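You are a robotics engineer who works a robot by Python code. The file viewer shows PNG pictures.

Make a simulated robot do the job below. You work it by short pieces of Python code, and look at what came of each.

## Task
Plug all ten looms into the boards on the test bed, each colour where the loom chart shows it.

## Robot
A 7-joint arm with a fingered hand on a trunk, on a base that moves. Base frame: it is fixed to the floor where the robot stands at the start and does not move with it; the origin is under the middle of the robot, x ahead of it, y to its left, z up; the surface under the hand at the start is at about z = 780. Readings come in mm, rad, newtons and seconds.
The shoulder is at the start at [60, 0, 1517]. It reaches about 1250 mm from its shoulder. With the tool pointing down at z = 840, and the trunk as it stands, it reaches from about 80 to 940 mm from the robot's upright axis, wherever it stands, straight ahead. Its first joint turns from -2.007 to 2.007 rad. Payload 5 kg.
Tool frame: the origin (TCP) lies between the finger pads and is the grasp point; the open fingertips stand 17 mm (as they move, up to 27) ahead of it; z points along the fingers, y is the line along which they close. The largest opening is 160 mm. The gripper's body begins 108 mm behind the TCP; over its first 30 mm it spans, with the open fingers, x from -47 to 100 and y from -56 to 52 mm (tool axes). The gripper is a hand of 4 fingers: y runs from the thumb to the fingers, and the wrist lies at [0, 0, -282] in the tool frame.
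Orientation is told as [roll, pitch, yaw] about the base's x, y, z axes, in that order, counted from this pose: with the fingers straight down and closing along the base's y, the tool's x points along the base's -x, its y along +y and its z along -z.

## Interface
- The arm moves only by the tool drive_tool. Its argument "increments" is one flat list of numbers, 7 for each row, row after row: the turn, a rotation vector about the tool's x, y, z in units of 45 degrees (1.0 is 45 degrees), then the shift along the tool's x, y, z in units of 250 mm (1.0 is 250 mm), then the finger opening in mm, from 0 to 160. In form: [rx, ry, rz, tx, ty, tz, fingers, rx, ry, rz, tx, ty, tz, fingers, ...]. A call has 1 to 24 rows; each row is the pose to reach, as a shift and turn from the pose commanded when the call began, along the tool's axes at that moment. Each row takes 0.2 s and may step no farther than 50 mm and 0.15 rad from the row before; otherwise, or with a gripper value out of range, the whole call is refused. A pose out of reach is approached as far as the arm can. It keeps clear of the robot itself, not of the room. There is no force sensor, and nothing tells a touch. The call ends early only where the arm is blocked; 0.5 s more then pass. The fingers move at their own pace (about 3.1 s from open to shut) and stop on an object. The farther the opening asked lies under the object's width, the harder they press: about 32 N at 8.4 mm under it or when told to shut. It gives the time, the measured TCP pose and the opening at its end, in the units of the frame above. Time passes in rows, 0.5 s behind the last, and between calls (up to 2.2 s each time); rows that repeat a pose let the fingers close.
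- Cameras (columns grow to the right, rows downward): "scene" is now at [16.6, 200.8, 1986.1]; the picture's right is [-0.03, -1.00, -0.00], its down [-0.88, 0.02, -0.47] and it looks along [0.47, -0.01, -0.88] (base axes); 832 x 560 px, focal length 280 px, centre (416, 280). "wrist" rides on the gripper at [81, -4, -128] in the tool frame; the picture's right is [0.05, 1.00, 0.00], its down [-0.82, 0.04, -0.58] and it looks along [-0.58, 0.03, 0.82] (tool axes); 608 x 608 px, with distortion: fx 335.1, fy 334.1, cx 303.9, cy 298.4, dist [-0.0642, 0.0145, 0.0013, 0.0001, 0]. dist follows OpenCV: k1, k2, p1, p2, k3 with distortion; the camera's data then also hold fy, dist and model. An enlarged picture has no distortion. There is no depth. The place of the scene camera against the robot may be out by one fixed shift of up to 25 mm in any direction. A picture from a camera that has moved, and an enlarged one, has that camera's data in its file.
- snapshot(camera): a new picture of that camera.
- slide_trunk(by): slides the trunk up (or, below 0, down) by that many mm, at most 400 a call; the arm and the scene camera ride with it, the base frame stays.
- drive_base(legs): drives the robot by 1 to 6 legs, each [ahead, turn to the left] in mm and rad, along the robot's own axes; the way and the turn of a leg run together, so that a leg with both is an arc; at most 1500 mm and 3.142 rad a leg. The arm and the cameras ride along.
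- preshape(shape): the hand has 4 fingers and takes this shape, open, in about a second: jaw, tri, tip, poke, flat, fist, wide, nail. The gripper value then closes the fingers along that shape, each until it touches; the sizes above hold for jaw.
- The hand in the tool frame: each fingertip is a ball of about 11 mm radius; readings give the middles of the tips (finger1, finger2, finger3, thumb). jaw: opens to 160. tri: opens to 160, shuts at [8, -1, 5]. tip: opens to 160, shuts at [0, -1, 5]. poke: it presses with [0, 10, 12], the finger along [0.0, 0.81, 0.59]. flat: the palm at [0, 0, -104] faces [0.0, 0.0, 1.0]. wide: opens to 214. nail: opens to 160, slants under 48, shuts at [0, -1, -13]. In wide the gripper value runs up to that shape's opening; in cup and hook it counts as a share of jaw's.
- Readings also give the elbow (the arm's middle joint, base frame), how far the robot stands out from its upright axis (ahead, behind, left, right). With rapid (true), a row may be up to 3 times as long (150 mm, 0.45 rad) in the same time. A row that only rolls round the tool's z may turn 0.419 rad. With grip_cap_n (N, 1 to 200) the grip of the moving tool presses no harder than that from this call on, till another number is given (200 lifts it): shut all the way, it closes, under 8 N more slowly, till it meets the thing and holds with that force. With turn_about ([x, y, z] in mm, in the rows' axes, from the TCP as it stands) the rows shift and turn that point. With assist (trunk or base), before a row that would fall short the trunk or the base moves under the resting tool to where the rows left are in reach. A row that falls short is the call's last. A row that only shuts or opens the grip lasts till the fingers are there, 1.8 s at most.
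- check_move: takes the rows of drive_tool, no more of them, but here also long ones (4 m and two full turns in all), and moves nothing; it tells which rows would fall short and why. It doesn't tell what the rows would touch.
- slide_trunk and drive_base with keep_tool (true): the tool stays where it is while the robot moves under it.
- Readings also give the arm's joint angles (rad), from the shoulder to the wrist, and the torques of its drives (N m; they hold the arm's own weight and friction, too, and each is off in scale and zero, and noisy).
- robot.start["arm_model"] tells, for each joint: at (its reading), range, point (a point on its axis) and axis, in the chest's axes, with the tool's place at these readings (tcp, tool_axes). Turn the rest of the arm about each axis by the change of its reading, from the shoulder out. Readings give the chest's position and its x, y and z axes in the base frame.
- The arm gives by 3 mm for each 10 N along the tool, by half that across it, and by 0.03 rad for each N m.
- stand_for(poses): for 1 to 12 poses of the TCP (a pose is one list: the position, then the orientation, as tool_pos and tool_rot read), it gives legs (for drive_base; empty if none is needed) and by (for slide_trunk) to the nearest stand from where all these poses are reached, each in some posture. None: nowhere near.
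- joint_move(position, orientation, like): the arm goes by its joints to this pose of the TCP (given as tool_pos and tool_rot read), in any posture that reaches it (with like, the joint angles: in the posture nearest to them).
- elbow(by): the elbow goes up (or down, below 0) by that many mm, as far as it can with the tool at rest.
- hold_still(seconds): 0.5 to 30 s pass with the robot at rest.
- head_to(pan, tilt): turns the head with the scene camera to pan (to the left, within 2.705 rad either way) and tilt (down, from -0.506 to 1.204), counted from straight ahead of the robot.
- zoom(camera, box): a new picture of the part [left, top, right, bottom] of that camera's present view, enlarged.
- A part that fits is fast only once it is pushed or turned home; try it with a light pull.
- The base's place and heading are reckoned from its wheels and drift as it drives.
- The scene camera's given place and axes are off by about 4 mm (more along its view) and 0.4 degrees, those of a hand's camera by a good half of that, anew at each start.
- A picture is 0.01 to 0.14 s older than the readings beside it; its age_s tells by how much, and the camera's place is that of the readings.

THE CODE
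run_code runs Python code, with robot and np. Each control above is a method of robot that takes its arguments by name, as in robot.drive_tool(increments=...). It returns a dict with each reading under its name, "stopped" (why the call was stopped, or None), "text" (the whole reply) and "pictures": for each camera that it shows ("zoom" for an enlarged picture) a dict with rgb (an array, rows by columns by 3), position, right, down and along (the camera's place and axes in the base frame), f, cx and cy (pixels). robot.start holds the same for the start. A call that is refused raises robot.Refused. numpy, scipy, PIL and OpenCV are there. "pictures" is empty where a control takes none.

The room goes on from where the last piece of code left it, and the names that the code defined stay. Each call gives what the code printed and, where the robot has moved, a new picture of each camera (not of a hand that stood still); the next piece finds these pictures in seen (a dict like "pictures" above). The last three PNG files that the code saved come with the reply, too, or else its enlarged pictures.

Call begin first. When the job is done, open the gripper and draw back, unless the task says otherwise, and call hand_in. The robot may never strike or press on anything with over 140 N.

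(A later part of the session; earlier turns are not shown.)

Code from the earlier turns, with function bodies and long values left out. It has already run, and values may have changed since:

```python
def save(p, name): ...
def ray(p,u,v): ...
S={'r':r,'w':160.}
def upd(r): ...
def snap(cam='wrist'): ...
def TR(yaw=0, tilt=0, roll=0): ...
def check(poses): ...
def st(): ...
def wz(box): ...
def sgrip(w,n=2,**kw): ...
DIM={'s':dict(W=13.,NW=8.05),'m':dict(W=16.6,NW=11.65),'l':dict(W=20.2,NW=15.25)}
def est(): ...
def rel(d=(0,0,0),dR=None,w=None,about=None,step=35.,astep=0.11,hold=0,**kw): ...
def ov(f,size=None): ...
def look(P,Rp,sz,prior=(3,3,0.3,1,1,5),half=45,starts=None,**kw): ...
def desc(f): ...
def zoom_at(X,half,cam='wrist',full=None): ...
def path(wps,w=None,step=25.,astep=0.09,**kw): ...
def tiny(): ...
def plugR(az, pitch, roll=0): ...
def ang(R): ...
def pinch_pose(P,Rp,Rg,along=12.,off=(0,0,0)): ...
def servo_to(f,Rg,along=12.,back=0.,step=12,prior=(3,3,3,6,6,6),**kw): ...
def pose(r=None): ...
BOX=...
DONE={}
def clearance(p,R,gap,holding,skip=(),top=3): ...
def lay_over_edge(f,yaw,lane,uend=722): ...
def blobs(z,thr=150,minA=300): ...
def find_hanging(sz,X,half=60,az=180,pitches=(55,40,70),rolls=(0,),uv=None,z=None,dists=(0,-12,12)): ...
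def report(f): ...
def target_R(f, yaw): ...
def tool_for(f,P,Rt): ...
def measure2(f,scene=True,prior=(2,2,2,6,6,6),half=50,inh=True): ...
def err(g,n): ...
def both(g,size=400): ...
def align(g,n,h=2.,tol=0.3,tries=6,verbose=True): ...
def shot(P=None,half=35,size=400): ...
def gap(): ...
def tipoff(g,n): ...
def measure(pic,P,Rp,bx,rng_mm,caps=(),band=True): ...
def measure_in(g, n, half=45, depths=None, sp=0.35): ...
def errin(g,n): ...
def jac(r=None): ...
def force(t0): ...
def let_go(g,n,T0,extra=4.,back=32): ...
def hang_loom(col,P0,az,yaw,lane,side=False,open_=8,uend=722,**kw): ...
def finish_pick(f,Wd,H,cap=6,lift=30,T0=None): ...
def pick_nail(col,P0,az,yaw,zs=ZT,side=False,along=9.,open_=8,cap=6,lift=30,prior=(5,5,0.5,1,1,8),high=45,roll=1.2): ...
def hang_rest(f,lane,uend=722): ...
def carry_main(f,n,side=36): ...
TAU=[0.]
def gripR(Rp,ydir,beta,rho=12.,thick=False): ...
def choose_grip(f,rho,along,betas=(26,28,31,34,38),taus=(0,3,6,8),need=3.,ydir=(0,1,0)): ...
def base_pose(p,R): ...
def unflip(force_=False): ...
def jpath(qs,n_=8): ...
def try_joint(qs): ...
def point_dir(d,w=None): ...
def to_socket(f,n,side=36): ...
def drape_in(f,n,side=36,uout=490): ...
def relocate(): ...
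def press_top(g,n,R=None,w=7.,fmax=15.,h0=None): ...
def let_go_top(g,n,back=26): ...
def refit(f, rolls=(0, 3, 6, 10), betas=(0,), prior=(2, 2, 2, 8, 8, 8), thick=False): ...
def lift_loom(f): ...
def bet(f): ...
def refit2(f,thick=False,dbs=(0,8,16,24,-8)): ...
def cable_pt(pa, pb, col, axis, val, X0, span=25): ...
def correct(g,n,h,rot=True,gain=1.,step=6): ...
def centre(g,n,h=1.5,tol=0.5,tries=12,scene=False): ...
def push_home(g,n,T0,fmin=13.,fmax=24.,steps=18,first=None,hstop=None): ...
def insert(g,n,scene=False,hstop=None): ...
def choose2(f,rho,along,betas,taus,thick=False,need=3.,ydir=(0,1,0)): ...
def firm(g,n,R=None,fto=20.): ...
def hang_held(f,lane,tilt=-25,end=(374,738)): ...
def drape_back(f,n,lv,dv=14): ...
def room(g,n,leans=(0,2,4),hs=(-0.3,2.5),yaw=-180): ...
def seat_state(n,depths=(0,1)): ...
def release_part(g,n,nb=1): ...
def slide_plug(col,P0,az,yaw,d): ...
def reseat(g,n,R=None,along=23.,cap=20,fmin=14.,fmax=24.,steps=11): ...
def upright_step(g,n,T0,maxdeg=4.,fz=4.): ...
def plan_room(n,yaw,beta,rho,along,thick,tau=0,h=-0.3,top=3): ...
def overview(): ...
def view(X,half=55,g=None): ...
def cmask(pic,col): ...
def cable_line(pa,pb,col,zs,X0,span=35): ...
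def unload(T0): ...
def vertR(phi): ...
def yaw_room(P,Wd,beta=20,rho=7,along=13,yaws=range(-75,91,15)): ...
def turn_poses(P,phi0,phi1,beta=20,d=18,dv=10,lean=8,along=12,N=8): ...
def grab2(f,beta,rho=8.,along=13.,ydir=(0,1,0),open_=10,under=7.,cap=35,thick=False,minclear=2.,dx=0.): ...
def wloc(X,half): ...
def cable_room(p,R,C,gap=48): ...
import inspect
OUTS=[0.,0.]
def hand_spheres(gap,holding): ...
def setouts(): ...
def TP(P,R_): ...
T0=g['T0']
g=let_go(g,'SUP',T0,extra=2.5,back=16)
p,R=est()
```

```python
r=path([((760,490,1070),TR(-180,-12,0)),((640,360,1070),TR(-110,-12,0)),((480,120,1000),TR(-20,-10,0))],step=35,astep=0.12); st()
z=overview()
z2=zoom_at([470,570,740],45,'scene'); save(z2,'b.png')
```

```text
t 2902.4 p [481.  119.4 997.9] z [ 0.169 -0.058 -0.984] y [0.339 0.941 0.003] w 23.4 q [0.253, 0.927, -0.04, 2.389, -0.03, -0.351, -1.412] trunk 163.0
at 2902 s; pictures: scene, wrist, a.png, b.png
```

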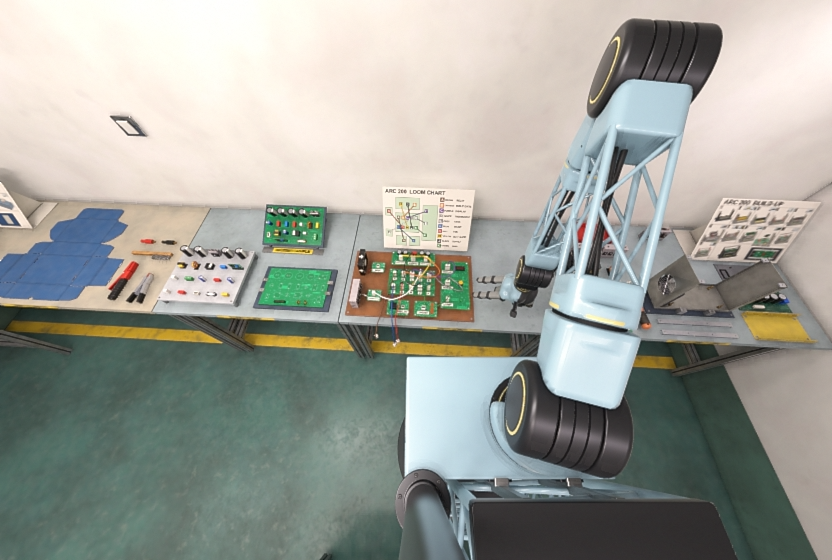

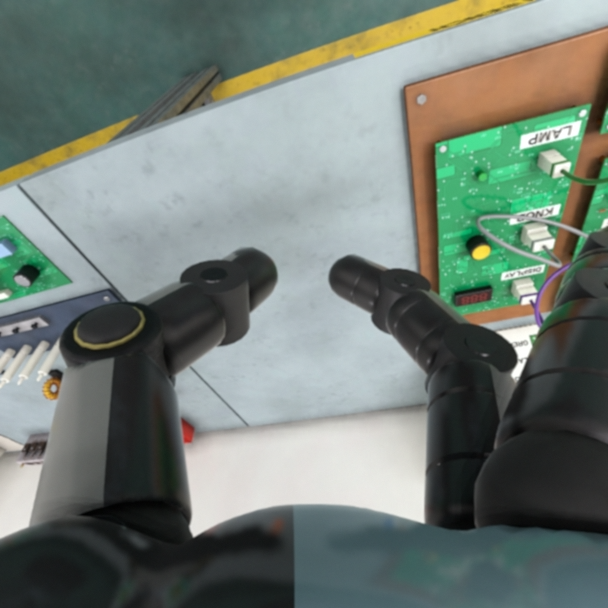

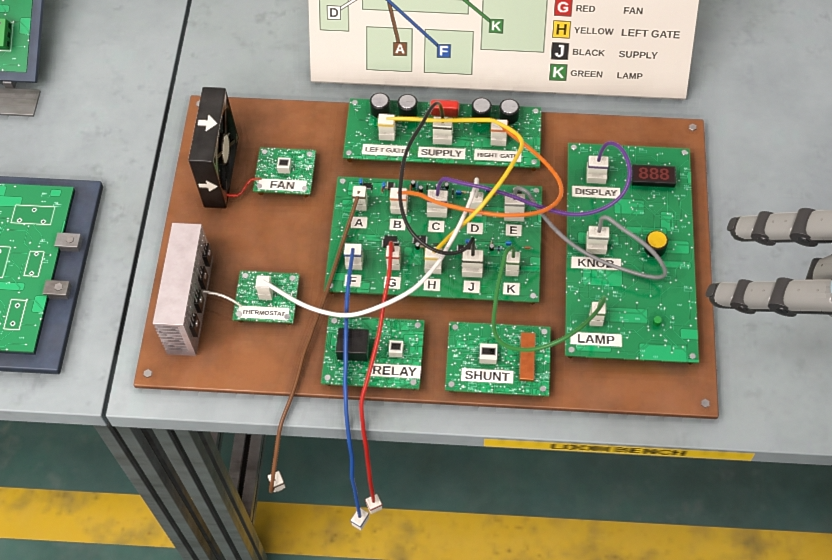

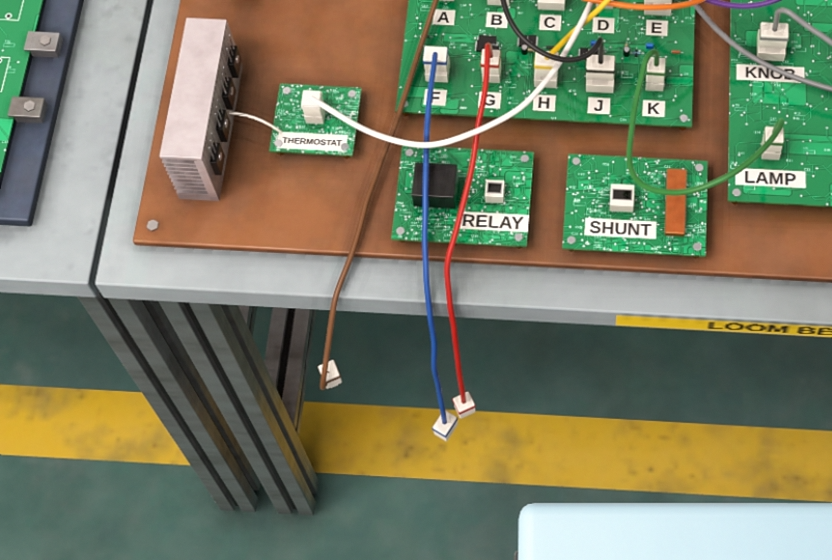

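```python
print(DIM); print({k:v for k,v in BOX.items()})
OUTS[0]=OUTS[1]=0.
for n,opts in (('FAN',[(-90,True),(90,True),(-180,False),(0,False)]),('SH',[(0,False),(90,True),(-90,True)]),('REL',[(0,False),(90,True),(-90,True)])):
    for yaw,th in opts:
        for beta in (12,20,28):
            p_,R_,c1,c2=plan_room(n,yaw,beta,7,13,th)
            print(n,yaw,th,beta,c1[:2],c2)
tiny()
```

```text
{'s': {'W': 13.0, 'NW': 8.05}, 'm': {'W': 16.6, 'NW': 11.65}, 'l': {'W': 20.2, 'NW': 15.25}}
{'bench': ([443.5, -1300, 755], [1045, 2000, 780.3]), 'beam': ([462, -1300, 712], [520, 2000, 755]), 'bed': ([471, 210, 780], [820, 777, 790.5]), 'main': ([579, 385, 790], [716, 603, 802.3]), 'gate': ([739, 388, 790], [818, 600, 802.3]), 'rightb': ([522, 227, 790], [774, 359, 802.3]), 'fanb': ([691, 628, 790], [747, 690, 802.3]), 'thb': ([542, 628, 790], [597, 690, 802.3]), 'relb': ([479, 498, 790], [553, 594, 802.3]), 'shb': ([479, 373, 790], [553, 474, 802.3]), 'relay': ([502, 552, 800], [532, 583, 820.5]), 'shunt': ([492, 387, 800], [545, 403, 809]), 'caps1': ([789, 520, 800], [813, 577, 822.5]), 'caps2': ([789, 411, 800], [813, 468, 822.5]), 'film': ([794, 478, 800], [812, 511, 814]), 'disp': ([720, 243, 800], [750, 294, 811]), 'knob': ([637, 257, 800], [659, 279, 824]), 'led': ([558, 263, 800], [568, 273, 810]), 'sink': ([505, 716, 790], [618, 753, 862]), 'fan': ([678, 714, 790], [764, 743, 880]), 'parts1': ([692, 405, 800], [712, 582, 811]), 'parts2': ([628, 395, 800], [647, 550, 811])}
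FAN -90 True 12 [(11.5, 'fanb', 'thumb'), (12.2, 'fan', 'outer+30')] [(10.7, 'fanb', 'thumb')]
FAN -90 True 20 [(5.8, 'fan', 'outer+30'), (11.4, 'fanb', 'thumb')] [(10.6, 'fanb', 'thumb')]
FAN -90 True 28 [(0.9, 'fan', 'outer+30'), (11.4, 'fanb', 'thumb')] [(7.3, 'fan', 'thumb3')]
FAN 90 True 12 [(11.5, 'fanb', 'thumb'), (17.6, 'sink', 'outer-30')] [(10.7, 'fanb', 'thumb')]
FAN 90 True 20 [(11.4, 'fanb', 'thumb'), (19.0, 'sink', 'outer-30')] [(10.6, 'fanb', 'thumb')]
FAN 90 True 28 [(11.4, 'fanb', 'thumb'), (20.8, 'sink', 'outer-30')] [(10.6, 'fanb', 'thumb')]
FAN -180 False 12 [(-20.3, 'fan', 'thumb2'), (3.3, 'pA', 'outer-30')] [(-22.5, 'fan', 'thumb2')]
FAN -180 False 20 [(-20.1, 'fan', 'thumb2'), (2.8, 'pLG', 'outer+30')] [(-23.3, 'fan', 'thumb2')]
FAN -180 False 28 [(-19.7, 'fan', 'thumb2'), (1.8, 'pLG', 'outer+30')] [(-22.9, 'fan', 'thumb2')]
FAN 0 False 12 [(-18.8, 'fan', 'outer+30'), (11.4, 'fanb', 'thumb')] [(-5.9, 'fan', 'finger2')]
FAN 0 False 20 [(-16.5, 'fan', 'outer-30'), (11.4, 'fanb', 'thumb')] [(-6.4, 'fan', 'finger2')]
FAN 0 False 28 [(-14.4, 'fan', 'outer-30'), (11.3, 'fanb', 'thumb')] [(-7.9, 'fan', 'finger2')]
SH 0 False 12 [(9.9, 'shunt', 'thumb'), (11.2, 'shb', 'thumb')] [(5.5, 'shunt', 'thumb')]
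SH 0 False 20 [(9.8, 'shunt', 'thumb'), (11.2, 'shb', 'thumb')] [(5.5, 'shunt', 'thumb')]
SH 0 False 28 [(9.8, 'shunt', 'thumb'), (10.8, 'relb', 'outer+30')] [(5.5, 'shunt', 'thumb')]
SH 90 True 12 [(11.5, 'shb', 'thumb'), (22.9, 'shunt', 'thumb')] [(10.7, 'shb', 'thumb')]
SH 90 True 20 [(11.4, 'shb', 'thumb'), (22.8, 'shunt', 'thumb')] [(10.6, 'shb', 'thumb')]
SH 90 True 28 [(11.4, 'shb', 'thumb'), (22.4, 'shunt', 'thumb')] [(10.6, 'shb', 'thumb')]
SH -90 True 12 [(-10.5, 'pJ', 'outer+30'), (2.2, 'pK', 'outer-30')] [(10.7, 'shb', 'thumb')]
SH -90 True 20 [(-13.4, 'pJ', 'outer+30'), (3.5, 'sJ', 'outer+30')] [(10.6, 'shb', 'thumb')]
SH -90 True 28 [(-15.0, 'pJ', 'outer+30'), (-0.4, 'sJ', 'outer+30')] [(10.6, 'shb', 'thumb')]
REL 0 False 12 [(3.5, 'relay', 'finger'), (11.4, 'relb', 'thumb')] [(-0.1, 'relay', 'finger')]
REL 0 False 20 [(3.4, 'relay', 'finger'), (11.4, 'relb', 'thumb')] [(-0.1, 'relay', 'finger')]
REL 0 False 28 [(3.3, 'relay', 'finger'), (11.3, 'relb', 'thumb')] [(-0.1, 'relay', 'finger')]
REL 90 True 12 [(11.5, 'relb', 'thumb'), (17.5, 'relay', 'thumb')] [(10.7, 'relb', 'thumb')]
REL 90 True 20 [(11.4, 'relb', 'thumb'), (17.6, 'relay', 'thumb')] [(10.6, 'relb', 'thumb')]
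REL 90 True 28 [(11.4, 'relb', 'thumb'), (17.7, 'relay', 'thumb')] [(10.6, 'relb', 'thumb')]
REL -90 True 12 [(1.0, 'pF', 'outer+30'), (1.3, 'pG', 'outer+30')] [(10.7, 'relb', 'thumb')]
REL -90 True 20 [(0.1, 'pF', 'outer+30'), (0.2, 'pG', 'outer+30')] [(10.6, 'relb', 'thumb')]
REL -90 True 28 [(-1.9, 'pF', 'outer+30'), (-1.4, 'pG', 'outer+30')] [(10.6, 'relb', 'thumb')]
at 2902 s; pictures: t.png
```

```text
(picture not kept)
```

```python
upd(robot.elbow(by=300)); S['w']=22.
r=path([((400,330,960),TR(0,-12,0)),((365,520,860),TR(0,-14,0)),((365,535,760),TR(0,-16,0))],step=35); st()
p,R=est(); print(clearance(p,R,gap(),False))
z=zoom_at([408,552,628],45); save(z,'a.png'); save(snap('wrist'),'b.png')
```

```text
t 2906.7 p [363.  536.4 764.6] z [ 0.27   0.003 -0.963] y [0.004 1.    0.004] w 23.4 q [-0.637, 1.491, 0.187, 2.014, 0.595, -0.675, -1.403] trunk 163.0
[(44.0, 'bench', 'outer-30'), (68.7, 'beam', 'outer-30'), (71.1, 'bed', 'outer-30')]
at 2907 s; pictures: scene, wrist, a.png, b.png
```

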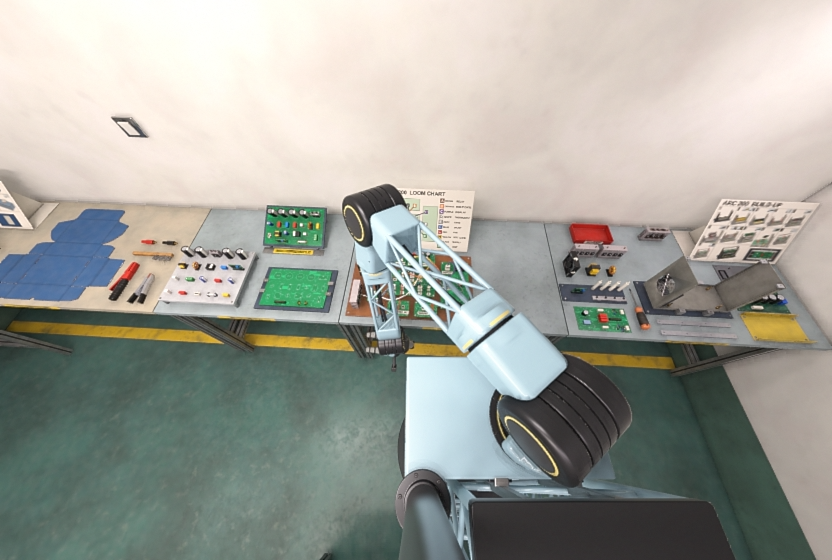

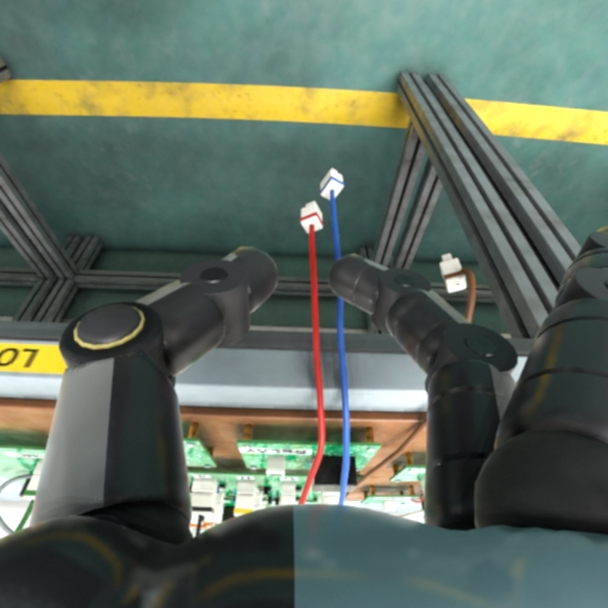

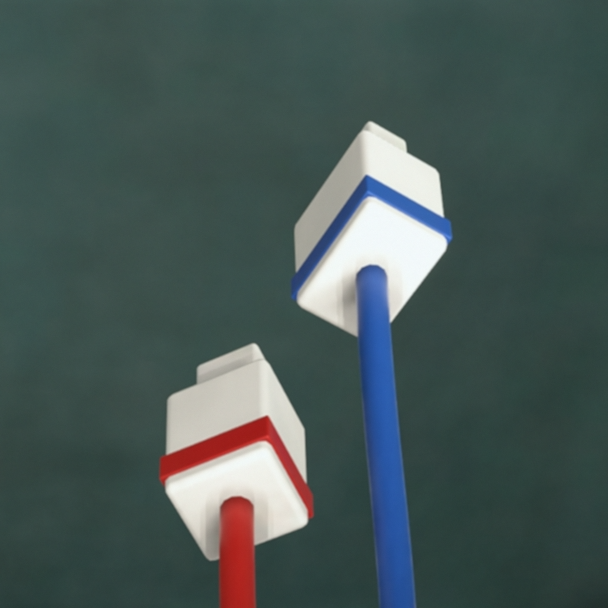

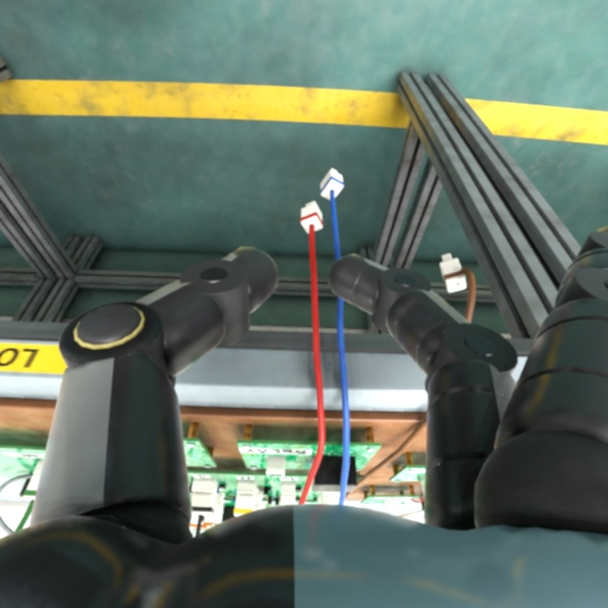

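```python
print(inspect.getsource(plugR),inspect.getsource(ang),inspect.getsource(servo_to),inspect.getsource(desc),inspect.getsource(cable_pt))
res=[]
for ro in (-65,-25,25,65):
    fr_=find_hanging('s',[410,548,640],z=z,uv=(235,450),pitches=(80,70),rolls=(ro,),dists=(0,-12,12)); res.append(fr_)
fr=max(res,key=lambda f:f['q'])
res2=[]
for ro in (-55,-35,35,55):
    fb_=find_hanging('m',[403,562,608],z=z,uv=(372,222),pitches=(80,70),rolls=(ro,),dists=(0,-12,12)); res2.append(fb_)
fb=max(res2,key=lambda f:f['q'])
print(fr['R'].round(2),fb['R'].round(2))
save(np.hstack([ov(fr,600),ov(fb,600)]),'a.png')
```

```text
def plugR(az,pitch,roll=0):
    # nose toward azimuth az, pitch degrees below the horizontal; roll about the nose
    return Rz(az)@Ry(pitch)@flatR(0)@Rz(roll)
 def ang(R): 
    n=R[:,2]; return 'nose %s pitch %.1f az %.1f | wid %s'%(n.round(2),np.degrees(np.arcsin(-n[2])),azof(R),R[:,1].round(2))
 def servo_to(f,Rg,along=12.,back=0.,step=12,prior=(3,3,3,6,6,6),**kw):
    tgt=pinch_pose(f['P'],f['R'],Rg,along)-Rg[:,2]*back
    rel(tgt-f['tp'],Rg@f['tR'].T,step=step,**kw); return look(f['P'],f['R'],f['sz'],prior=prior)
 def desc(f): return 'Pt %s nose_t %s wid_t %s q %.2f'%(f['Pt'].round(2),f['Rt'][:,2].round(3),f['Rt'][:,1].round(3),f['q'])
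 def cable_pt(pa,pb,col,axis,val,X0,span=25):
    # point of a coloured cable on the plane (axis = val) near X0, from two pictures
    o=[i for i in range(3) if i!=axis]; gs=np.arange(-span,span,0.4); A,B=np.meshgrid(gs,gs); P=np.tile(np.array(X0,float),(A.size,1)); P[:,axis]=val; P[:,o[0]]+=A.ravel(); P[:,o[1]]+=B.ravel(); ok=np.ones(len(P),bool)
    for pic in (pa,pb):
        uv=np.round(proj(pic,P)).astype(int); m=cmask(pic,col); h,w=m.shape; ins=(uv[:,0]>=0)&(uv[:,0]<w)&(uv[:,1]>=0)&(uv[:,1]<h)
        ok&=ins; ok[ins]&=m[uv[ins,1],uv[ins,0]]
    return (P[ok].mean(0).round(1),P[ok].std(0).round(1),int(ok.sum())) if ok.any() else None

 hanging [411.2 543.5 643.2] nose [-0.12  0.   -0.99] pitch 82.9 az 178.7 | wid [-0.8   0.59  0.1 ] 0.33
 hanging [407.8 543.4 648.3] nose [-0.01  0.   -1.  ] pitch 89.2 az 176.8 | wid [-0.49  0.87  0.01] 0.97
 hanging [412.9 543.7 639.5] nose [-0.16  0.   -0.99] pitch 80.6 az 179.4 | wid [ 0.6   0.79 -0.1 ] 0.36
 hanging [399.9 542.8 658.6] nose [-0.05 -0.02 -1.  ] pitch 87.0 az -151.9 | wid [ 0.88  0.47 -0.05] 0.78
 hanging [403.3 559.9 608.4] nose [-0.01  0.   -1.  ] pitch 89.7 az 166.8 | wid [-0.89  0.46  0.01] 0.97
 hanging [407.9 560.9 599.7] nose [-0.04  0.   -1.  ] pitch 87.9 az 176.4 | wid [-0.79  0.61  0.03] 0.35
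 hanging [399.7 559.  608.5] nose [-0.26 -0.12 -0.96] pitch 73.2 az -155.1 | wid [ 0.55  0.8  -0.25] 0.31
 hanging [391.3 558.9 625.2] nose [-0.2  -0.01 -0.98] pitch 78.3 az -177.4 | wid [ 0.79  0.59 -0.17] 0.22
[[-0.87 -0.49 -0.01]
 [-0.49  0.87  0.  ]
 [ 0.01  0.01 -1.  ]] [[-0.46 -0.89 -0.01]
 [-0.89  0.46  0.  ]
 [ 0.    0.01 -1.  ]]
at 2907 s; pictures: a.png
```

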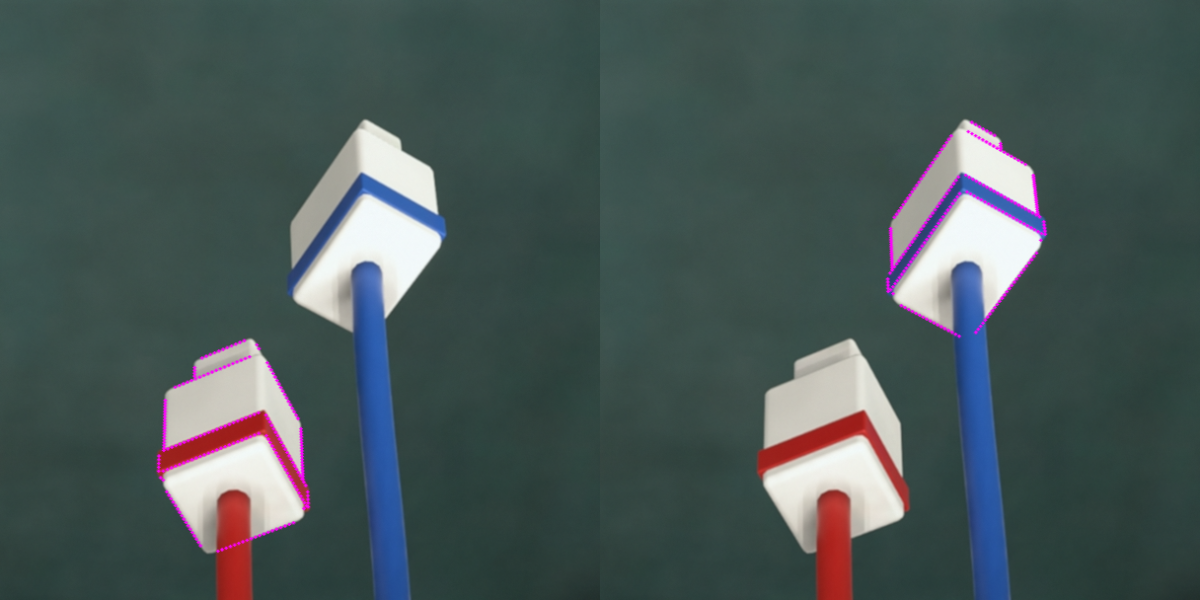

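```python
TAU[0]=0
for tau in (0,-12,12):
  for beta in (20,25,30):
    TAU[0]=tau; Rg=gripR(fb['R'],(0,1,0),beta,7,True); p_=pinch_pose(fb['P'],fb['R'],Rg,13)
    redC=np.array([fr['P']+[0,0,-8],fr['P']+[0,0,22],[412,545,720],[435,547,780]]); blueC=np.array([fb['P']+[0,0,40],[406,561,680],[415,563,740],[435,565,780]])
    print(tau,beta,'y',Rg[:,1].round(2),'z',Rg[:,2].round(2),clearance(p_,Rg,12+33,False,top=1),clearance(p_,Rg,12+17,True,top=1),'red',cable_room(p_,Rg,redC,45),'blue',cable_room(p_,Rg,blueC,45))
TAU[0]=0
Rg=gripR(fb['R'],(0,1,0),25,7,True); pg=pinch_pose(fb['P'],fb['R'],Rg,13)
ps,Rs,_,_=plan_room('SH',90,25,7,13,True)
print(check([(pg-Rg[:,2]*45,Rg),(pg,Rg),(pg+[-25,0,30],Rg),(np.array([375,555,810]),Rg),(np.array([430,520,920]),TR(20,-20,0)),(np.array([490,460,950]),TR(60,-22,0)),(ps+[0,0,80],Rs),(ps,Rs)]))
print(S['r']["joints allow a turn about the tool's z of"]); print([j['range'] for j in robot.start['arm_model']['joints']] if 'joints' in robot.start['arm_model'] else robot.start['arm_model'].keys()); tiny()
```

```text
0 20 y [0.46 0.88 0.12] z [ 0.35 -0.06 -0.93] [(5.1, 'beam', 'outer-30')] [(14.4, 'beam', 'outer-30')] red (8.3, 'box') blue (6.6, 'palm')
0 25 y [0.46 0.88 0.12] z [ 0.42 -0.1  -0.9 ] [(8.6, 'beam', 'outer-30')] [(18.4, 'beam', 'outer-30')] red (11.6, 'thumb') blue (16.3, 'palm')
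0 30 y [0.46 0.88 0.12] z [ 0.49 -0.14 -0.86] [(11.9, 'beam', 'outer-30')] [(22.2, 'beam', 'outer-30')] red (11.9, 'thumb') blue (21.9, 'thumb')
-12 20 y [0.63 0.76 0.12] z [ 0.33 -0.13 -0.93] [(-4.5, 'beam', 'outer-30')] [(6.0, 'beam', 'outer-30')] red (11.4, 'box') blue (4.9, 'palm')
-12 25 y [0.63 0.76 0.12] z [ 0.39 -0.18 -0.9 ] [(-1.3, 'beam', 'outer-30')] [(9.8, 'beam', 'outer-30')] red (14.3, 'thumb') blue (14.4, 'outer-30')
-12 30 y [0.63 0.76 0.12] z [ 0.45 -0.24 -0.86] [(1.9, 'beam', 'outer-30')] [(13.4, 'beam', 'outer-30')] red (14.6, 'thumb') blue (21.9, 'thumb')
12 20 y [0.27 0.96 0.12] z [ 0.36  0.02 -0.93] [(17.9, 'beam', 'outer-30')] [(24.2, 'bench', 'box')] red (5.1, 'box') blue (7.9, 'palm')
12 25 y [0.27 0.96 0.12] z [ 0.43 -0.01 -0.9 ] [(21.6, 'beam', 'outer-30')] [(28.8, 'beam', 'outer-30')] red (9.0, 'thumb') blue (16.4, 'box')
12 30 y [0.27 0.96 0.12] z [ 0.51 -0.03 -0.86] [(24.8, 'beam', 'outer-30')] [(32.7, 'beam', 'outer-30')] red (9.4, 'thumb') blue (21.9, 'finger')
every row is in reach
fingertips at the last pose, as now bent (base frame): [[458.0, 323.0, 844.0], [561.0, 342.0, 828.0], [467.0, 376.0, 871.0], [608.0, 333.0, 824.0]]
[2.618, -3.665]
dict_keys(['at', 'range', 'point', 'axis', 'slides', 'tcp', 'tool_axes'])
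at 2907 s; pictures: scene, wrist, t.png
```

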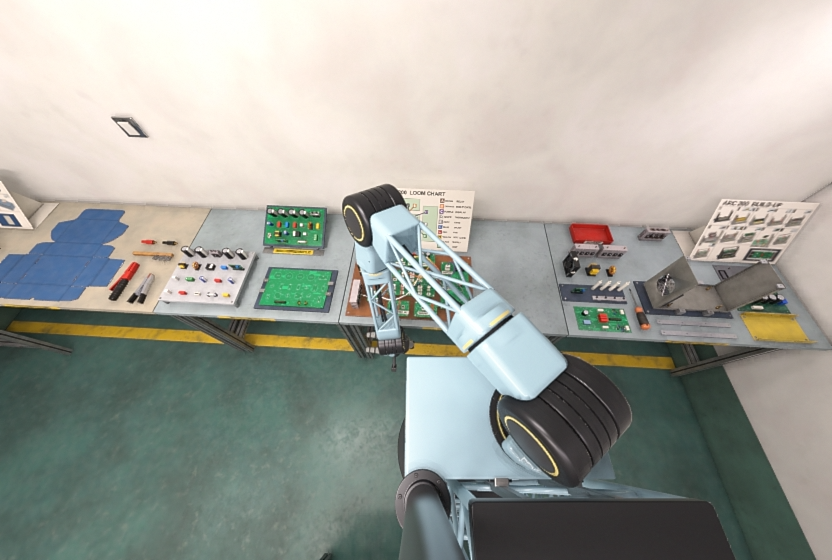

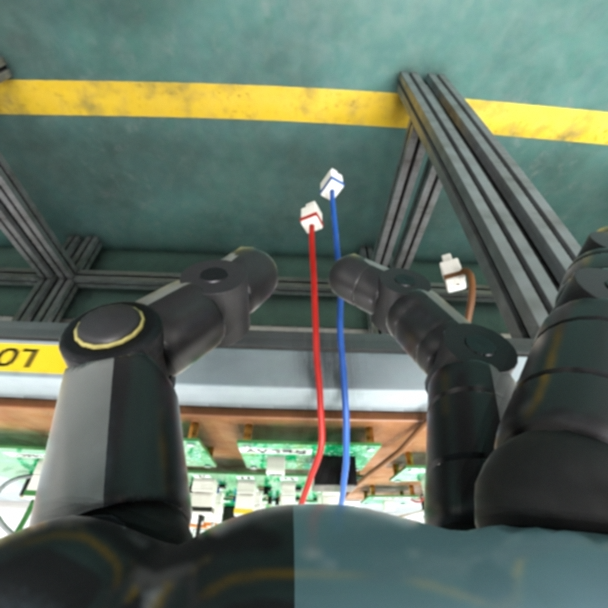

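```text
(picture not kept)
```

```python
w=snap('wrist')
def onz(pic,u,v,z): d=ray(pic,u,v); return pic['position']+d*(z-pic['position'][2])/d[2]
def onu(pic,u,v,U): d=ray(pic,u,v); return pic['position']+d*(U-pic['position'][0])/d[0]
print(onz(w,399,78,0).round(),onz(w,412,73,0).round(),onz(w,505,332,712).round(),onu(w,512,332,462).round(),onu(w,480,270,462).round())
zb=zoom_at([405,640,720],45); 
res=[]
for ro in (-60,-30,0,30,60,90):
    try: res.append(find_hanging('s',[405,640,715],z=zb,pitches=(80,),rolls=(ro,),dists=(0,-12,12)))
    except Exception as e: print(e)
fn_=max(res,key=lambda f:f['q']); save(ov(fn_,600),'a.png')
```

```text
[498. 754.   0.] [485. 781.   0.] [475. 711. 712.] [462. 707. 721.] [462. 703. 652.]
 hanging [412.1 641.5 697. ] nose [-0.05 -0.   -1.  ] pitch 86.9 az -179.7 | wid [-0.5   0.87  0.03] 0.74
 hanging [418.3 645.5 690.4] nose [-0.07 -0.06 -1.  ] pitch 84.8 az -141.2 | wid [-0.48  0.88 -0.02] 0.77
 hanging [403.7 636.1 706.6] nose [ 0.03  0.01 -1.  ] pitch 88.0 az 25.3 | wid [-0.47  0.88 -0.  ] 0.71
 hanging [407.4 638.  703. ] nose [ 0.  0. -1.] pitch 89.8 az 44.5 | wid [0.88 0.48 0.  ] 0.89
 hanging [408.3 638.5 702.1] nose [ 0.   -0.01 -1.  ] pitch 89.7 az -69.9 | wid [ 0.88  0.47 -0.  ] 0.91
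 hanging [408.3 638.5 702.1] nose [ 0.   -0.01 -1.  ] pitch 89.7 az -69.0 | wid [ 0.88  0.47 -0.  ] 0.88
at 2907 s; pictures: a.png
```

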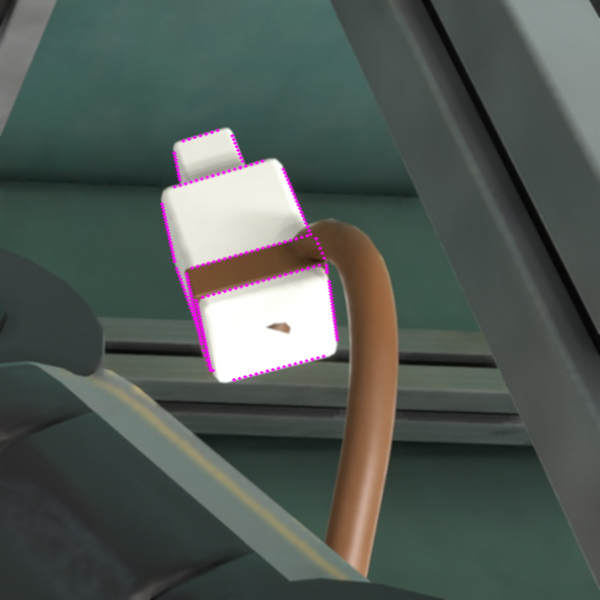

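```python
BOX['leg']=([462,700,0],[530,820,712])
brownC=np.array([[408,638.5,694],[408,638.5,724],[398,648,715],[405,650,745],[435,645,782]])
for tau in (0,8,15):
  for beta in (24,28):
    TAU[0]=tau; Rg=gripR(fb['R'],(0,1,0),beta,7,True); p_=pinch_pose(fb['P'],fb['R'],Rg,13)
    print(tau,beta,[ (b,clearance(p_-Rg[:,2]*b,Rg,12+33,False,top=1)[0][:2],cable_room(p_-Rg[:,2]*b,Rg,brownC,45),cable_room(p_-Rg[:,2]*b,Rg,redC,45)) for b in (0,22,45,70,100)])
TAU[0]=0; tiny()
```

```text
0 24 [(0, (7.9, 'beam'), (11.1, 'outer+30'), (11.5, 'thumb')), (22, (0.6, 'beam'), (7.2, 'outer+30'), (10.4, 'thumb')), (45, (-5.2, 'beam'), (5.3, 'outer-30'), (19.8, 'thumb')), (70, (0.9, 'bench'), (-7.8, 'outer-30'), (31.0, 'thumb')), (100, (-4.5, 'bench'), (-2.3, 'outer-30'), (45.7, 'thumb'))]
0 28 [(0, (10.6, 'beam'), (8.1, 'outer-30'), (11.8, 'thumb')), (22, (3.8, 'beam'), (0.6, 'outer-30'), (11.7, 'thumb')), (45, (-2.2, 'beam'), (0.1, 'outer-30'), (22.3, 'thumb')), (70, (6.9, 'bench'), (-10.1, 'outer-30'), (34.9, 'thumb')), (100, (2.9, 'bench'), (3.5, 'outer-30'), (51.0, 'thumb'))]
8 24 [(0, (16.2, 'beam'), (5.2, 'outer-30'), (9.8, 'thumb')), (22, (10.8, 'beam'), (-1.5, 'outer-30'), (8.1, 'thumb')), (45, (7.2, 'beam'), (0.3, 'outer-30'), (17.5, 'thumb')), (70, (11.7, 'bench'), (-11.0, 'outer-30'), (28.7, 'thumb')), (100, (10.8, 'bench'), (3.2, 'outer-30'), (43.6, 'thumb'))]
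8 28 [(0, (18.9, 'beam'), (-0.1, 'outer-30'), (10.1, 'thumb')), (22, (13.9, 'beam'), (-8.1, 'outer-30'), (9.4, 'thumb')), (45, (11.7, 'beam'), (-5.7, 'outer-30'), (20.1, 'thumb')), (70, (17.7, 'bench'), (-7.6, 'outer-30'), (32.7, 'thumb')), (100, (18.6, 'bench'), (8.3, 'outer-30'), (49.0, 'thumb'))]
15 24 [(0, (17.6, 'leg'), (-2.7, 'outer-30'), (8.2, 'thumb')), (22, (21.2, 'beam'), (-9.6, 'outer-30'), (6.0, 'thumb')), (45, (20.4, 'beam'), (-6.9, 'outer-30'), (15.5, 'thumb')), (70, (22.0, 'bench'), (-7.1, 'outer-30'), (26.7, 'thumb')), (100, (24.4, 'bench'), (8.3, 'outer-30'), (41.7, 'thumb'))]
15 28 [(0, (18.3, 'leg'), (-7.4, 'outer-30'), (8.7, 'thumb')), (22, (24.1, 'beam'), (-13.2, 'outer-30'), (7.3, 'thumb')), (45, (25.2, 'beam'), (-12.5, 'outer-30'), (18.0, 'thumb')), (70, (28.1, 'bench'), (-3.9, 'outer-30'), (30.7, 'thumb')), (100, (32.5, 'bench'), (12.5, 'outer-30'), (47.1, 'thumb'))]
at 2907 s; pictures: t.png
```

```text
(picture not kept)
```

```python
print(S['r']['fingertips'])
APP=[np.array([0,0,1.])]
def servo_to(f,Rg,along=12.,back=0.,step=12,prior=(3,3,3,6,6,6),**kw):
    tgt=pinch_pose(f['P'],f['R'],Rg,along)-Rg@APP[0]*back
    rel(tgt-f['tp'],Rg@f['tR'].T,step=step,**kw); return look(f['P'],f['R'],f['sz'],prior=prior)
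for tau,beta in ((0,24),(4,24)):
    TAU[0]=tau; Rg=gripR(fb['R'],(0,1,0),beta,7,True); p_=pinch_pose(fb['P'],fb['R'],Rg,13)
    for el in (20,35):
        hz=-Rg[:,0].copy(); hz[2]=0; hz/=np.linalg.norm(hz); d=hz*np.cos(np.radians(el))+np.array([0,0,-1])*np.sin(np.radians(el))
        print(tau,beta,el,[ (b,clearance(p_-d*b,Rg,12+33,False,top=1)[0][:2],cable_room(p_-d*b,Rg,brownC,45)[0],cable_room(p_-d*b,Rg,redC,45)[0]) for b in (0,10,22,45,70)])
        q=p_-d*60; print('    down',[(dz,clearance(q+[0,0,dz],Rg,45,False,top=1)[0][0],cable_room(q+[0,0,dz],Rg,brownC,45)[0]) for dz in (0,20,40,60,80,100,120)], q.round())
TAU[0]=0; tiny()
```

```text
[[29.5, 121.3, -12.7], [-0.5, 21.7, 5.9], [-30.5, 124.9, -15.2], [-0.1, -25.0, 4.1]]
0 24 20 [(0, (7.9, 'beam'), 11.1, 11.5), (10, (11.4, 'beam'), 4.6, 15.5), (22, (15.6, 'beam'), -5.9, 22.7), (45, (17.9, 'leg'), -11.7, 41.4), (70, (30.7, 'leg'), 6.9, 64.4)]
    down [(0, 24.3, -2.0), (20, 22.3, -0.4), (40, 18.3, 5.2), (60, 5.8, 12.7), (80, 3.3, 20.7), (100, 4.4, 27.4), (120, 18.2, 35.2)] [354. 591. 646.]
0 24 35 [(0, (7.9, 'beam'), 11.1, 11.5), (10, (9.0, 'beam'), 5.9, 13.2), (22, (10.4, 'beam'), -3.6, 18.7), (45, (14.4, 'beam'), -9.6, 35.8), (70, (23.2, 'beam'), 0.4, 56.0)]
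    down [(0, 18.1, -7.4), (20, 15.6, -2.1), (40, 4.7, 5.0), (60, -2.9, 13.2), (80, -2.9, 20.4), (100, 10.0, 28.5), (120, 29.1, 40.3)] [360. 587. 660.]
4 24 20 [(0, (11.9, 'beam'), 9.5, 10.6), (10, (15.9, 'beam'), 0.6, 14.6), (22, (18.1, 'leg'), -10.2, 21.7), (45, (23.2, 'leg'), -11.8, 40.4), (70, (39.7, 'leg'), 10.5, 63.4)]
    down [(0, 32.3, 1.5), (20, 31.1, 3.7), (40, 25.0, 7.3), (60, 13.8, 15.8), (80, 12.2, 23.6), (100, 12.9, 30.8), (120, 23.6, 38.3)] [352. 587. 646.]
4 24 35 [(0, (11.9, 'beam'), 9.5, 10.6), (10, (13.5, 'beam'), 1.7, 12.3), (22, (15.6, 'beam'), -7.8, 17.6), (45, (20.6, 'leg'), -12.3, 34.8), (70, (32.0, 'beam'), 4.5, 55.0)]
    down [(0, 26.2, -3.8), (20, 23.6, -0.5), (40, 11.3, 8.3), (60, 5.8, 16.4), (80, 5.8, 23.8), (100, 14.7, 31.3), (120, 31.8, 42.4)] [358. 584. 660.]
at 2907 s; pictures: t.png
```

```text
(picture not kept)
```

```python
def plug_room(p,R,f,gap):
    Sx,nm=hand_spheres(gap,False); X=(Sx[:,:3]@R.T+p-f['P'])@f['R']; W=DIM[f['sz']]['W']
    lo=np.array([-6.5,-W/2-.5,-22]); hi=np.array([6.5,W/2+.5,8]); q=np.maximum(lo-X,X-hi); d=np.linalg.norm(np.maximum(q,0),axis=1)+np.minimum(q.max(1),0)-Sx[:,3]; return round(float(d.min()),1)
out=[]
for tau in (-4,0,4,8):
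  for beta in (21,24):
   for rho in (4,7):
    TAU[0]=tau; Rg=gripR(fb['R'],(0,1,0),beta,rho,True); p_=pinch_pose(fb['P'],fb['R'],Rg,13)
    for az in (-10,5,20,35):
        for el in (15,35,55):
            d=np.array([np.cos(np.radians(az))*np.cos(np.radians(el)),np.sin(np.radians(az))*np.cos(np.radians(el)),-np.sin(np.radians(el))])
            B=(0,8,16,25,35,45,60)
            c=[min(clearance(p_-d*b,Rg,48,False,top=1)[0][0] for b in B),min(cable_room(p_-d*b,Rg,brownC,48)[0]-4 for b in B),min(cable_room(p_-d*b,Rg,redC,48)[0]-4 for b in B),min(plug_room(p_-d*b,Rg,fb,48) for b in B)]
            out.append((min(c[0]-2,c[1]+2,c[2]+2,c[3]+2),tau,beta,rho,az,el,np.round(c,1)))
TAU[0]=0
for o in sorted(out,key=lambda o:-o[0])[:12]: print(o)
tiny()
```

```text
(2.9, 4, 21, 4, 35, 55, array([6.9, 4. , 3.2, 0.9]))
(2.8, 4, 24, 4, 35, 55, array([7.7, 0.8, 6.1, 1. ]))
(2.7, 0, 24, 4, 20, 55, array([4.7, 1.2, 7.2, 2.2]))
(2.5999999999999996, 4, 24, 7, 35, 55, array([4.6, 2.7, 6.8, 1.5]))
(2.4000000000000004, 0, 21, 4, 5, 55, array([5. , 0.4, 3.8, 3.9]))
(2.4000000000000004, 4, 21, 7, 20, 55, array([6.6, 0.4, 5.4, 2.7]))
(2.2, 4, 21, 7, 35, 55, array([4.2, 2.4, 5.4, 1.5]))
(1.7999999999999998, 0, 21, 4, 20, 55, array([3.8, 2.6, 3.8, 2.2]))
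(1.5, 8, 21, 7, 35, 55, array([10.1, -0.5,  4.4,  1.4]))
(0.7000000000000002, 0, 24, 7, 5, 55, array([ 2.7, -1. ,  7.8,  4.3]))
(0.3999999999999999, -4, 24, 7, 20, 35, array([ 4.3, -0.1,  9.3, -1.6]))
(0.2999999999999998, -4, 21, 7, 20, 35, array([ 2.3, -1. ,  7.4, -1.6]))
at 2907 s; pictures: t.png
```

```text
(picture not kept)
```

```python
TAU[0]=4; Rg=gripR(fb['R'],(0,1,0),23,6,True); p_=pinch_pose(fb['P'],fb['R'],Rg,13)
az,el=28,55; d=np.array([np.cos(np.radians(az))*np.cos(np.radians(el)),np.sin(np.radians(az))*np.cos(np.radians(el)),-np.sin(np.radians(el))]); APP[0]=Rg.T@d
q1=p_-d*60; q0=q1+[-22,-12,70]; p,R=pose()
for a,b in ((q0,q1),):
    print([(clearance(a+(b-a)*s,Rg,45,False,top=1)[0][:2],cable_room(a+(b-a)*s,Rg,brownC,45)[0],cable_room(a+(b-a)*s,Rg,redC,45)[0]) for s in np.linspace(0,1,6)])
print(q0.round(),q1.round(),check([(q0,Rg),(q1,Rg),(p_,Rg)]))
tiny()
```

```text
[((13.5, 'bench'), 3.3, 44.5), ((9.0, 'bench'), -4.2, 36.8), ((4.7, 'bench'), -0.9, 31.9), ((6.7, 'bench'), 2.0, 27.7), ((11.5, 'bench'), 6.6, 24.2), ((9.9, 'beam'), 5.1, 21.1)]
[350. 534. 745.] [372. 546. 675.] every row is in reach
fingertips at the last pose, as now bent (base frame): [[531.0, 602.0, 638.0], [507.0, 500.0, 622.0], [577.0, 573.0, 664.0], [481.0, 461.0, 619.0]]
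at 2907 s; pictures: scene, wrist, t.png
```

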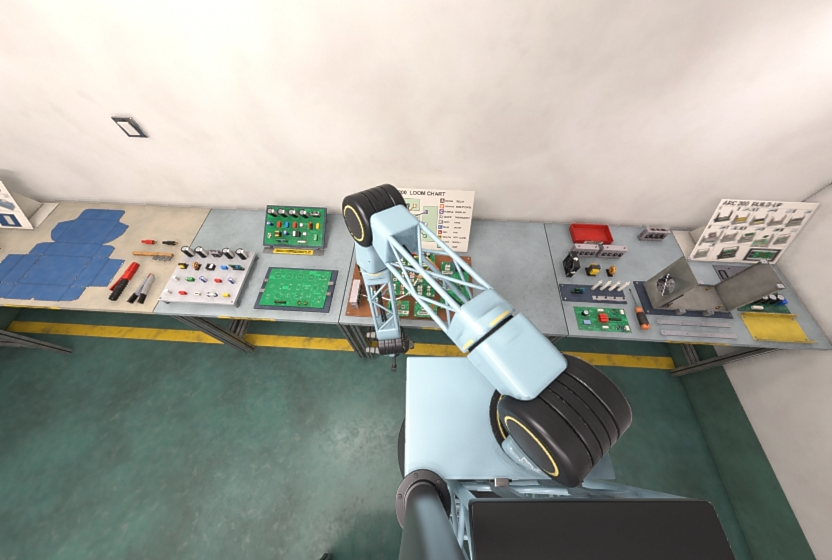

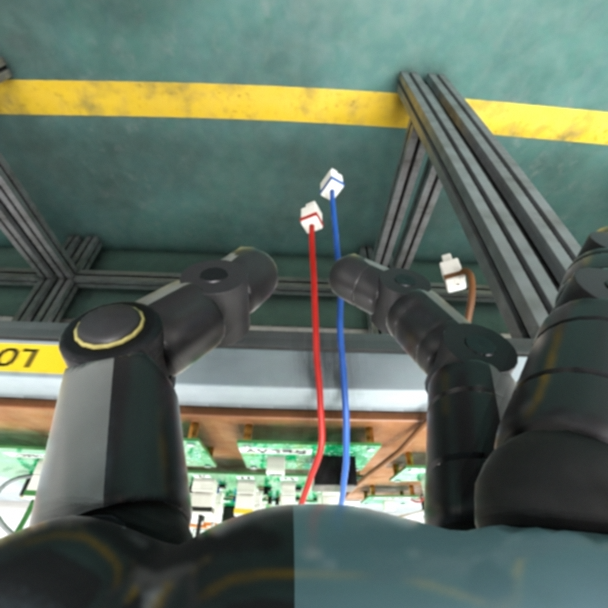

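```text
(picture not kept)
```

```python
def segroom(pts,R,Cs,n=6,gp=45):
    c=[]
    for a,b in zip(pts[:-1],pts[1:]):
        for s in np.linspace(0,1,n):
            q=a+(b-a)*s; c.append([clearance(q,R,gp,False,top=1)[0][0]]+[cable_room(q,R,C,gp)[0] for C in Cs])
    return np.min(c,0)
q1=p_-d*45; best=[]
for u in (335,350,360):
    for v in (490,510,525):
        for z_ in (665,680):
            qm=np.array([u,v,z_],float); q0=np.array([u-10,v,780.]); best.append((segroom([q0,qm,q1],Rg,[brownC,redC]),qm))
for b in sorted(best,key=lambda b:-b[0].min())[:5]: print(b)
tiny()
```

```text
(array([ 6.8,  4.5, 17.8]), array([335., 490., 665.]))
(array([ 6.8,  4.5, 17.8]), array([335., 490., 680.]))
(array([ 6.8,  4.5, 15.2]), array([350., 490., 665.]))
(array([ 6.8,  4.5, 15.1]), array([350., 490., 680.]))
(array([ 6.8,  4.5, 17.3]), array([350., 510., 665.]))
at 2907 s; pictures: t.png
```

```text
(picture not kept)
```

```python
qm=np.array([350,505,672.]); q0=np.array([342,505,780.])
print(check([(q0,Rg),(qm,Rg),(q1,Rg)])[:60])
r=path([(q0,Rg),(qm,Rg),(q1,Rg)],step=14); st()
fb2=look(fb['P'],fb['R'],'m',prior=(4,4,4,6,6,6)); print(fb2['P'].round(1),ang(fb2['R']),fb2['q'])
save(ov(fb2,500),'a.png')
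```

```text
every row is in reach
fingertips at the last pose, as now be
t 2910.6 p [379.9 547.  661.9] z [ 0.397 -0.069 -0.915] y [0.393 0.914 0.102] w 23.3 q [-0.623, 1.738, 0.26, 1.731, 0.773, -0.831, -1.218] trunk 158.0
[404.3 559.  608.2] nose [ 0. -0. -1.] pitch 89.7 az -29.2 | wid [-0.89  0.46 -0.01] 0.8924050632911392
at 2911 s; pictures: scene, wrist, a.png
```

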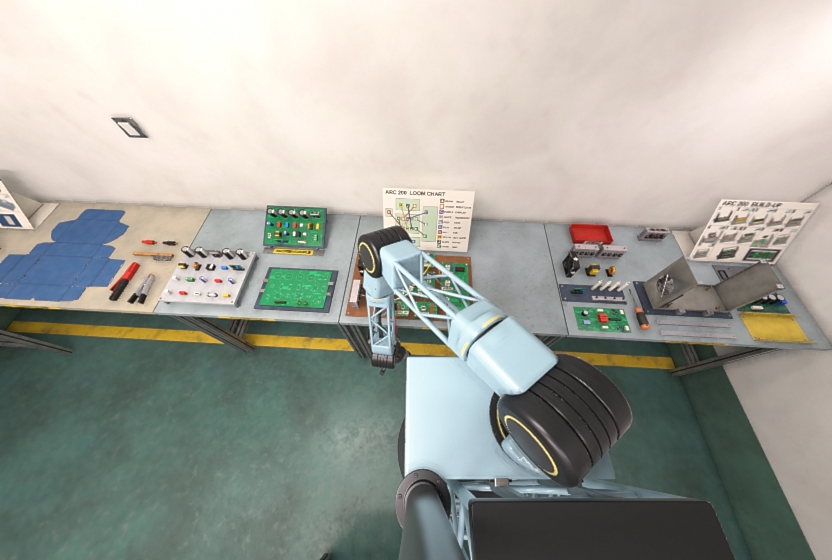

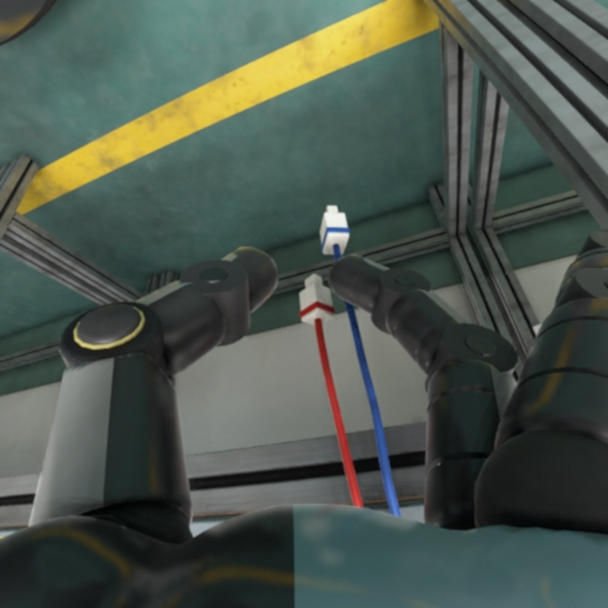

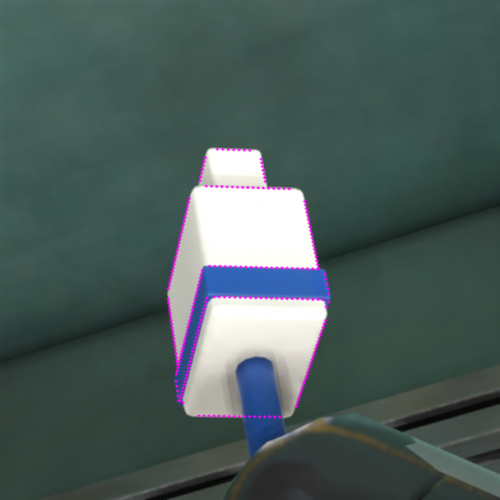

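```python
f=grab2(fb2,23,6,13,open_=11,under=6,cap=20,thick=True); TAU[0]=0; APP[0]=np.array([0,0,1.])
save(ov(f,500),'a.png')
```

```text
clear [(11.8, 'beam', 'outer-30'), (25.6, 'leg', 'outer-30')]
  back 45 [404.1 560.6 606.4] 0.9
  back 22 [403.8 559.9 607.2] 0.94
  back 0 [404.3 559.6 608.3] 0.97
 before Pt [ 4.77 -4.27 17.05] nose_t [ 0.387 -0.108  0.916] wid_t [ 0.922  0.067 -0.382] q 0.96
 in hand Pt [ 5.69 -1.97 15.45] nose_t [ 0.422 -0.059  0.905] wid_t [ 0.907  0.038 -0.42 ] q 1.00 | finger in plug [-13.1  -0.6 -11.9] thumb [ 16.2  -0.9 -11.9]
 beta 25.0 gap 29.3 [[29.9, 96.9, 2.9], [1.0, 11.8, 4.5], [-30.0, 99.1, 2.9], [0.3, -17.5, 3.2]]
at 2916 s; pictures: scene, wrist, a.png
```

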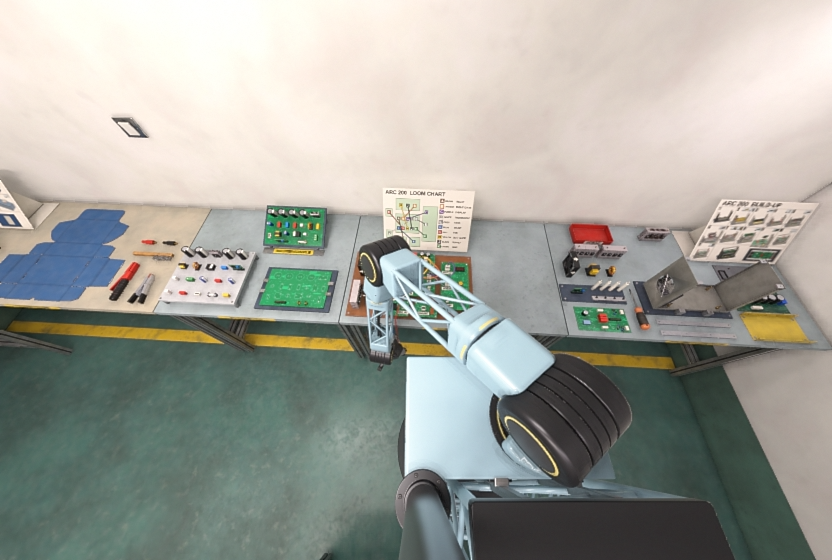

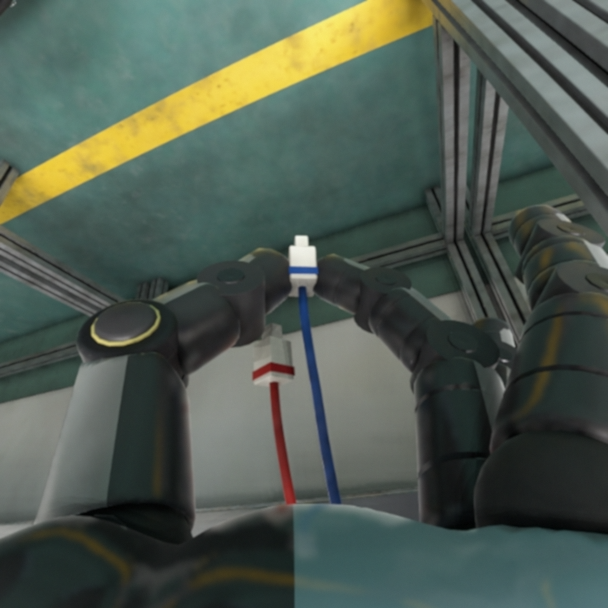

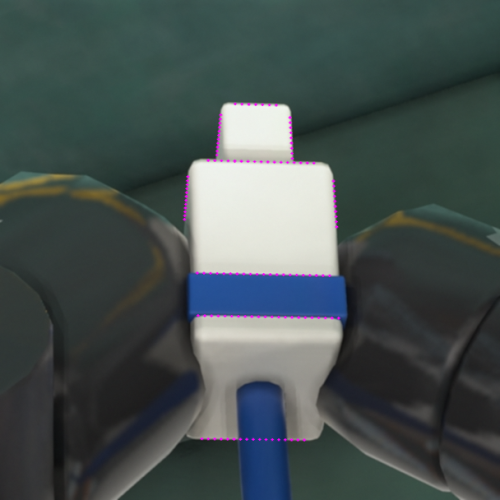

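```python
sgrip(0,3,grip_cap_n=26); f=refit2(f,True); report(f); print(bet(f),gap(),S['r']['fingertips'],setouts())
p,R=pose(); print(p.round())
def cable_room2(p,R,C,gp,hold=True):
    Sx,nm=hand_spheres(gp,hold); X=Sx[:,:3]@R.T+p; Cc=np.vstack([np.linspace(a,b,6) for a,b in zip(C[:-1],C[1:])])
    d=np.linalg.norm(X[:,None]-Cc[None],axis=2)-Sx[:,3:4]-2; i=np.unravel_index(d.argmin(),d.shape); return round(float(d[i]),1),nm[i[0]]
pts=[p,np.array([378,547,660.]),np.array([355,530,715.]),np.array([355,535,810.])]
for a,b in zip(pts[:-1],pts[1:]):
    print([(clearance(a+(b-a)*s,R,gap(),True,top=1)[0][0],cable_room2(a+(b-a)*s,R,brownC,gap())[0],cable_room2(a+(b-a)*s,R,redC,gap())[0]) for s in np.linspace(0,1,5)])
save(ov(f,400),'a.png')
```

```text
in hand Pt [ 5.79 -1.66 15.05] nose_t [ 0.422 -0.069  0.904] wid_t [ 0.907  0.044 -0.42 ] q 1.00 | finger in plug [-14.   -0.7 -11.8] thumb [ 15.3  -1.2 -11.5]
25.0 29.3 [[30.4, 93.6, 3.6], [0.4, 13.1, 4.6], [-29.5, 95.0, 5.1], [0.2, -16.2, 2.9]] [0.0, 0.01694915254237288]
[403. 563. 625.]
[(20.3, 15.6, 5.8), (20.9, 15.6, 6.2), (21.5, 16.0, 8.8), (22.2, 16.4, 13.1), (23.1, 16.8, 15.1)]
[(23.1, 16.8, 15.1), (20.9, 17.9, 18.1), (20.7, 16.3, 23.3), (22.8, 20.2, 29.7), (20.7, 21.9, 36.1)]
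[(20.7, 21.9, 36.1), (13.2, 24.2, 39.6), (13.2, 27.5, 48.0), (23.3, 32.8, 54.3), (42.7, 47.4, 64.9)]
at 2917 s; pictures: scene, wrist, a.png
```

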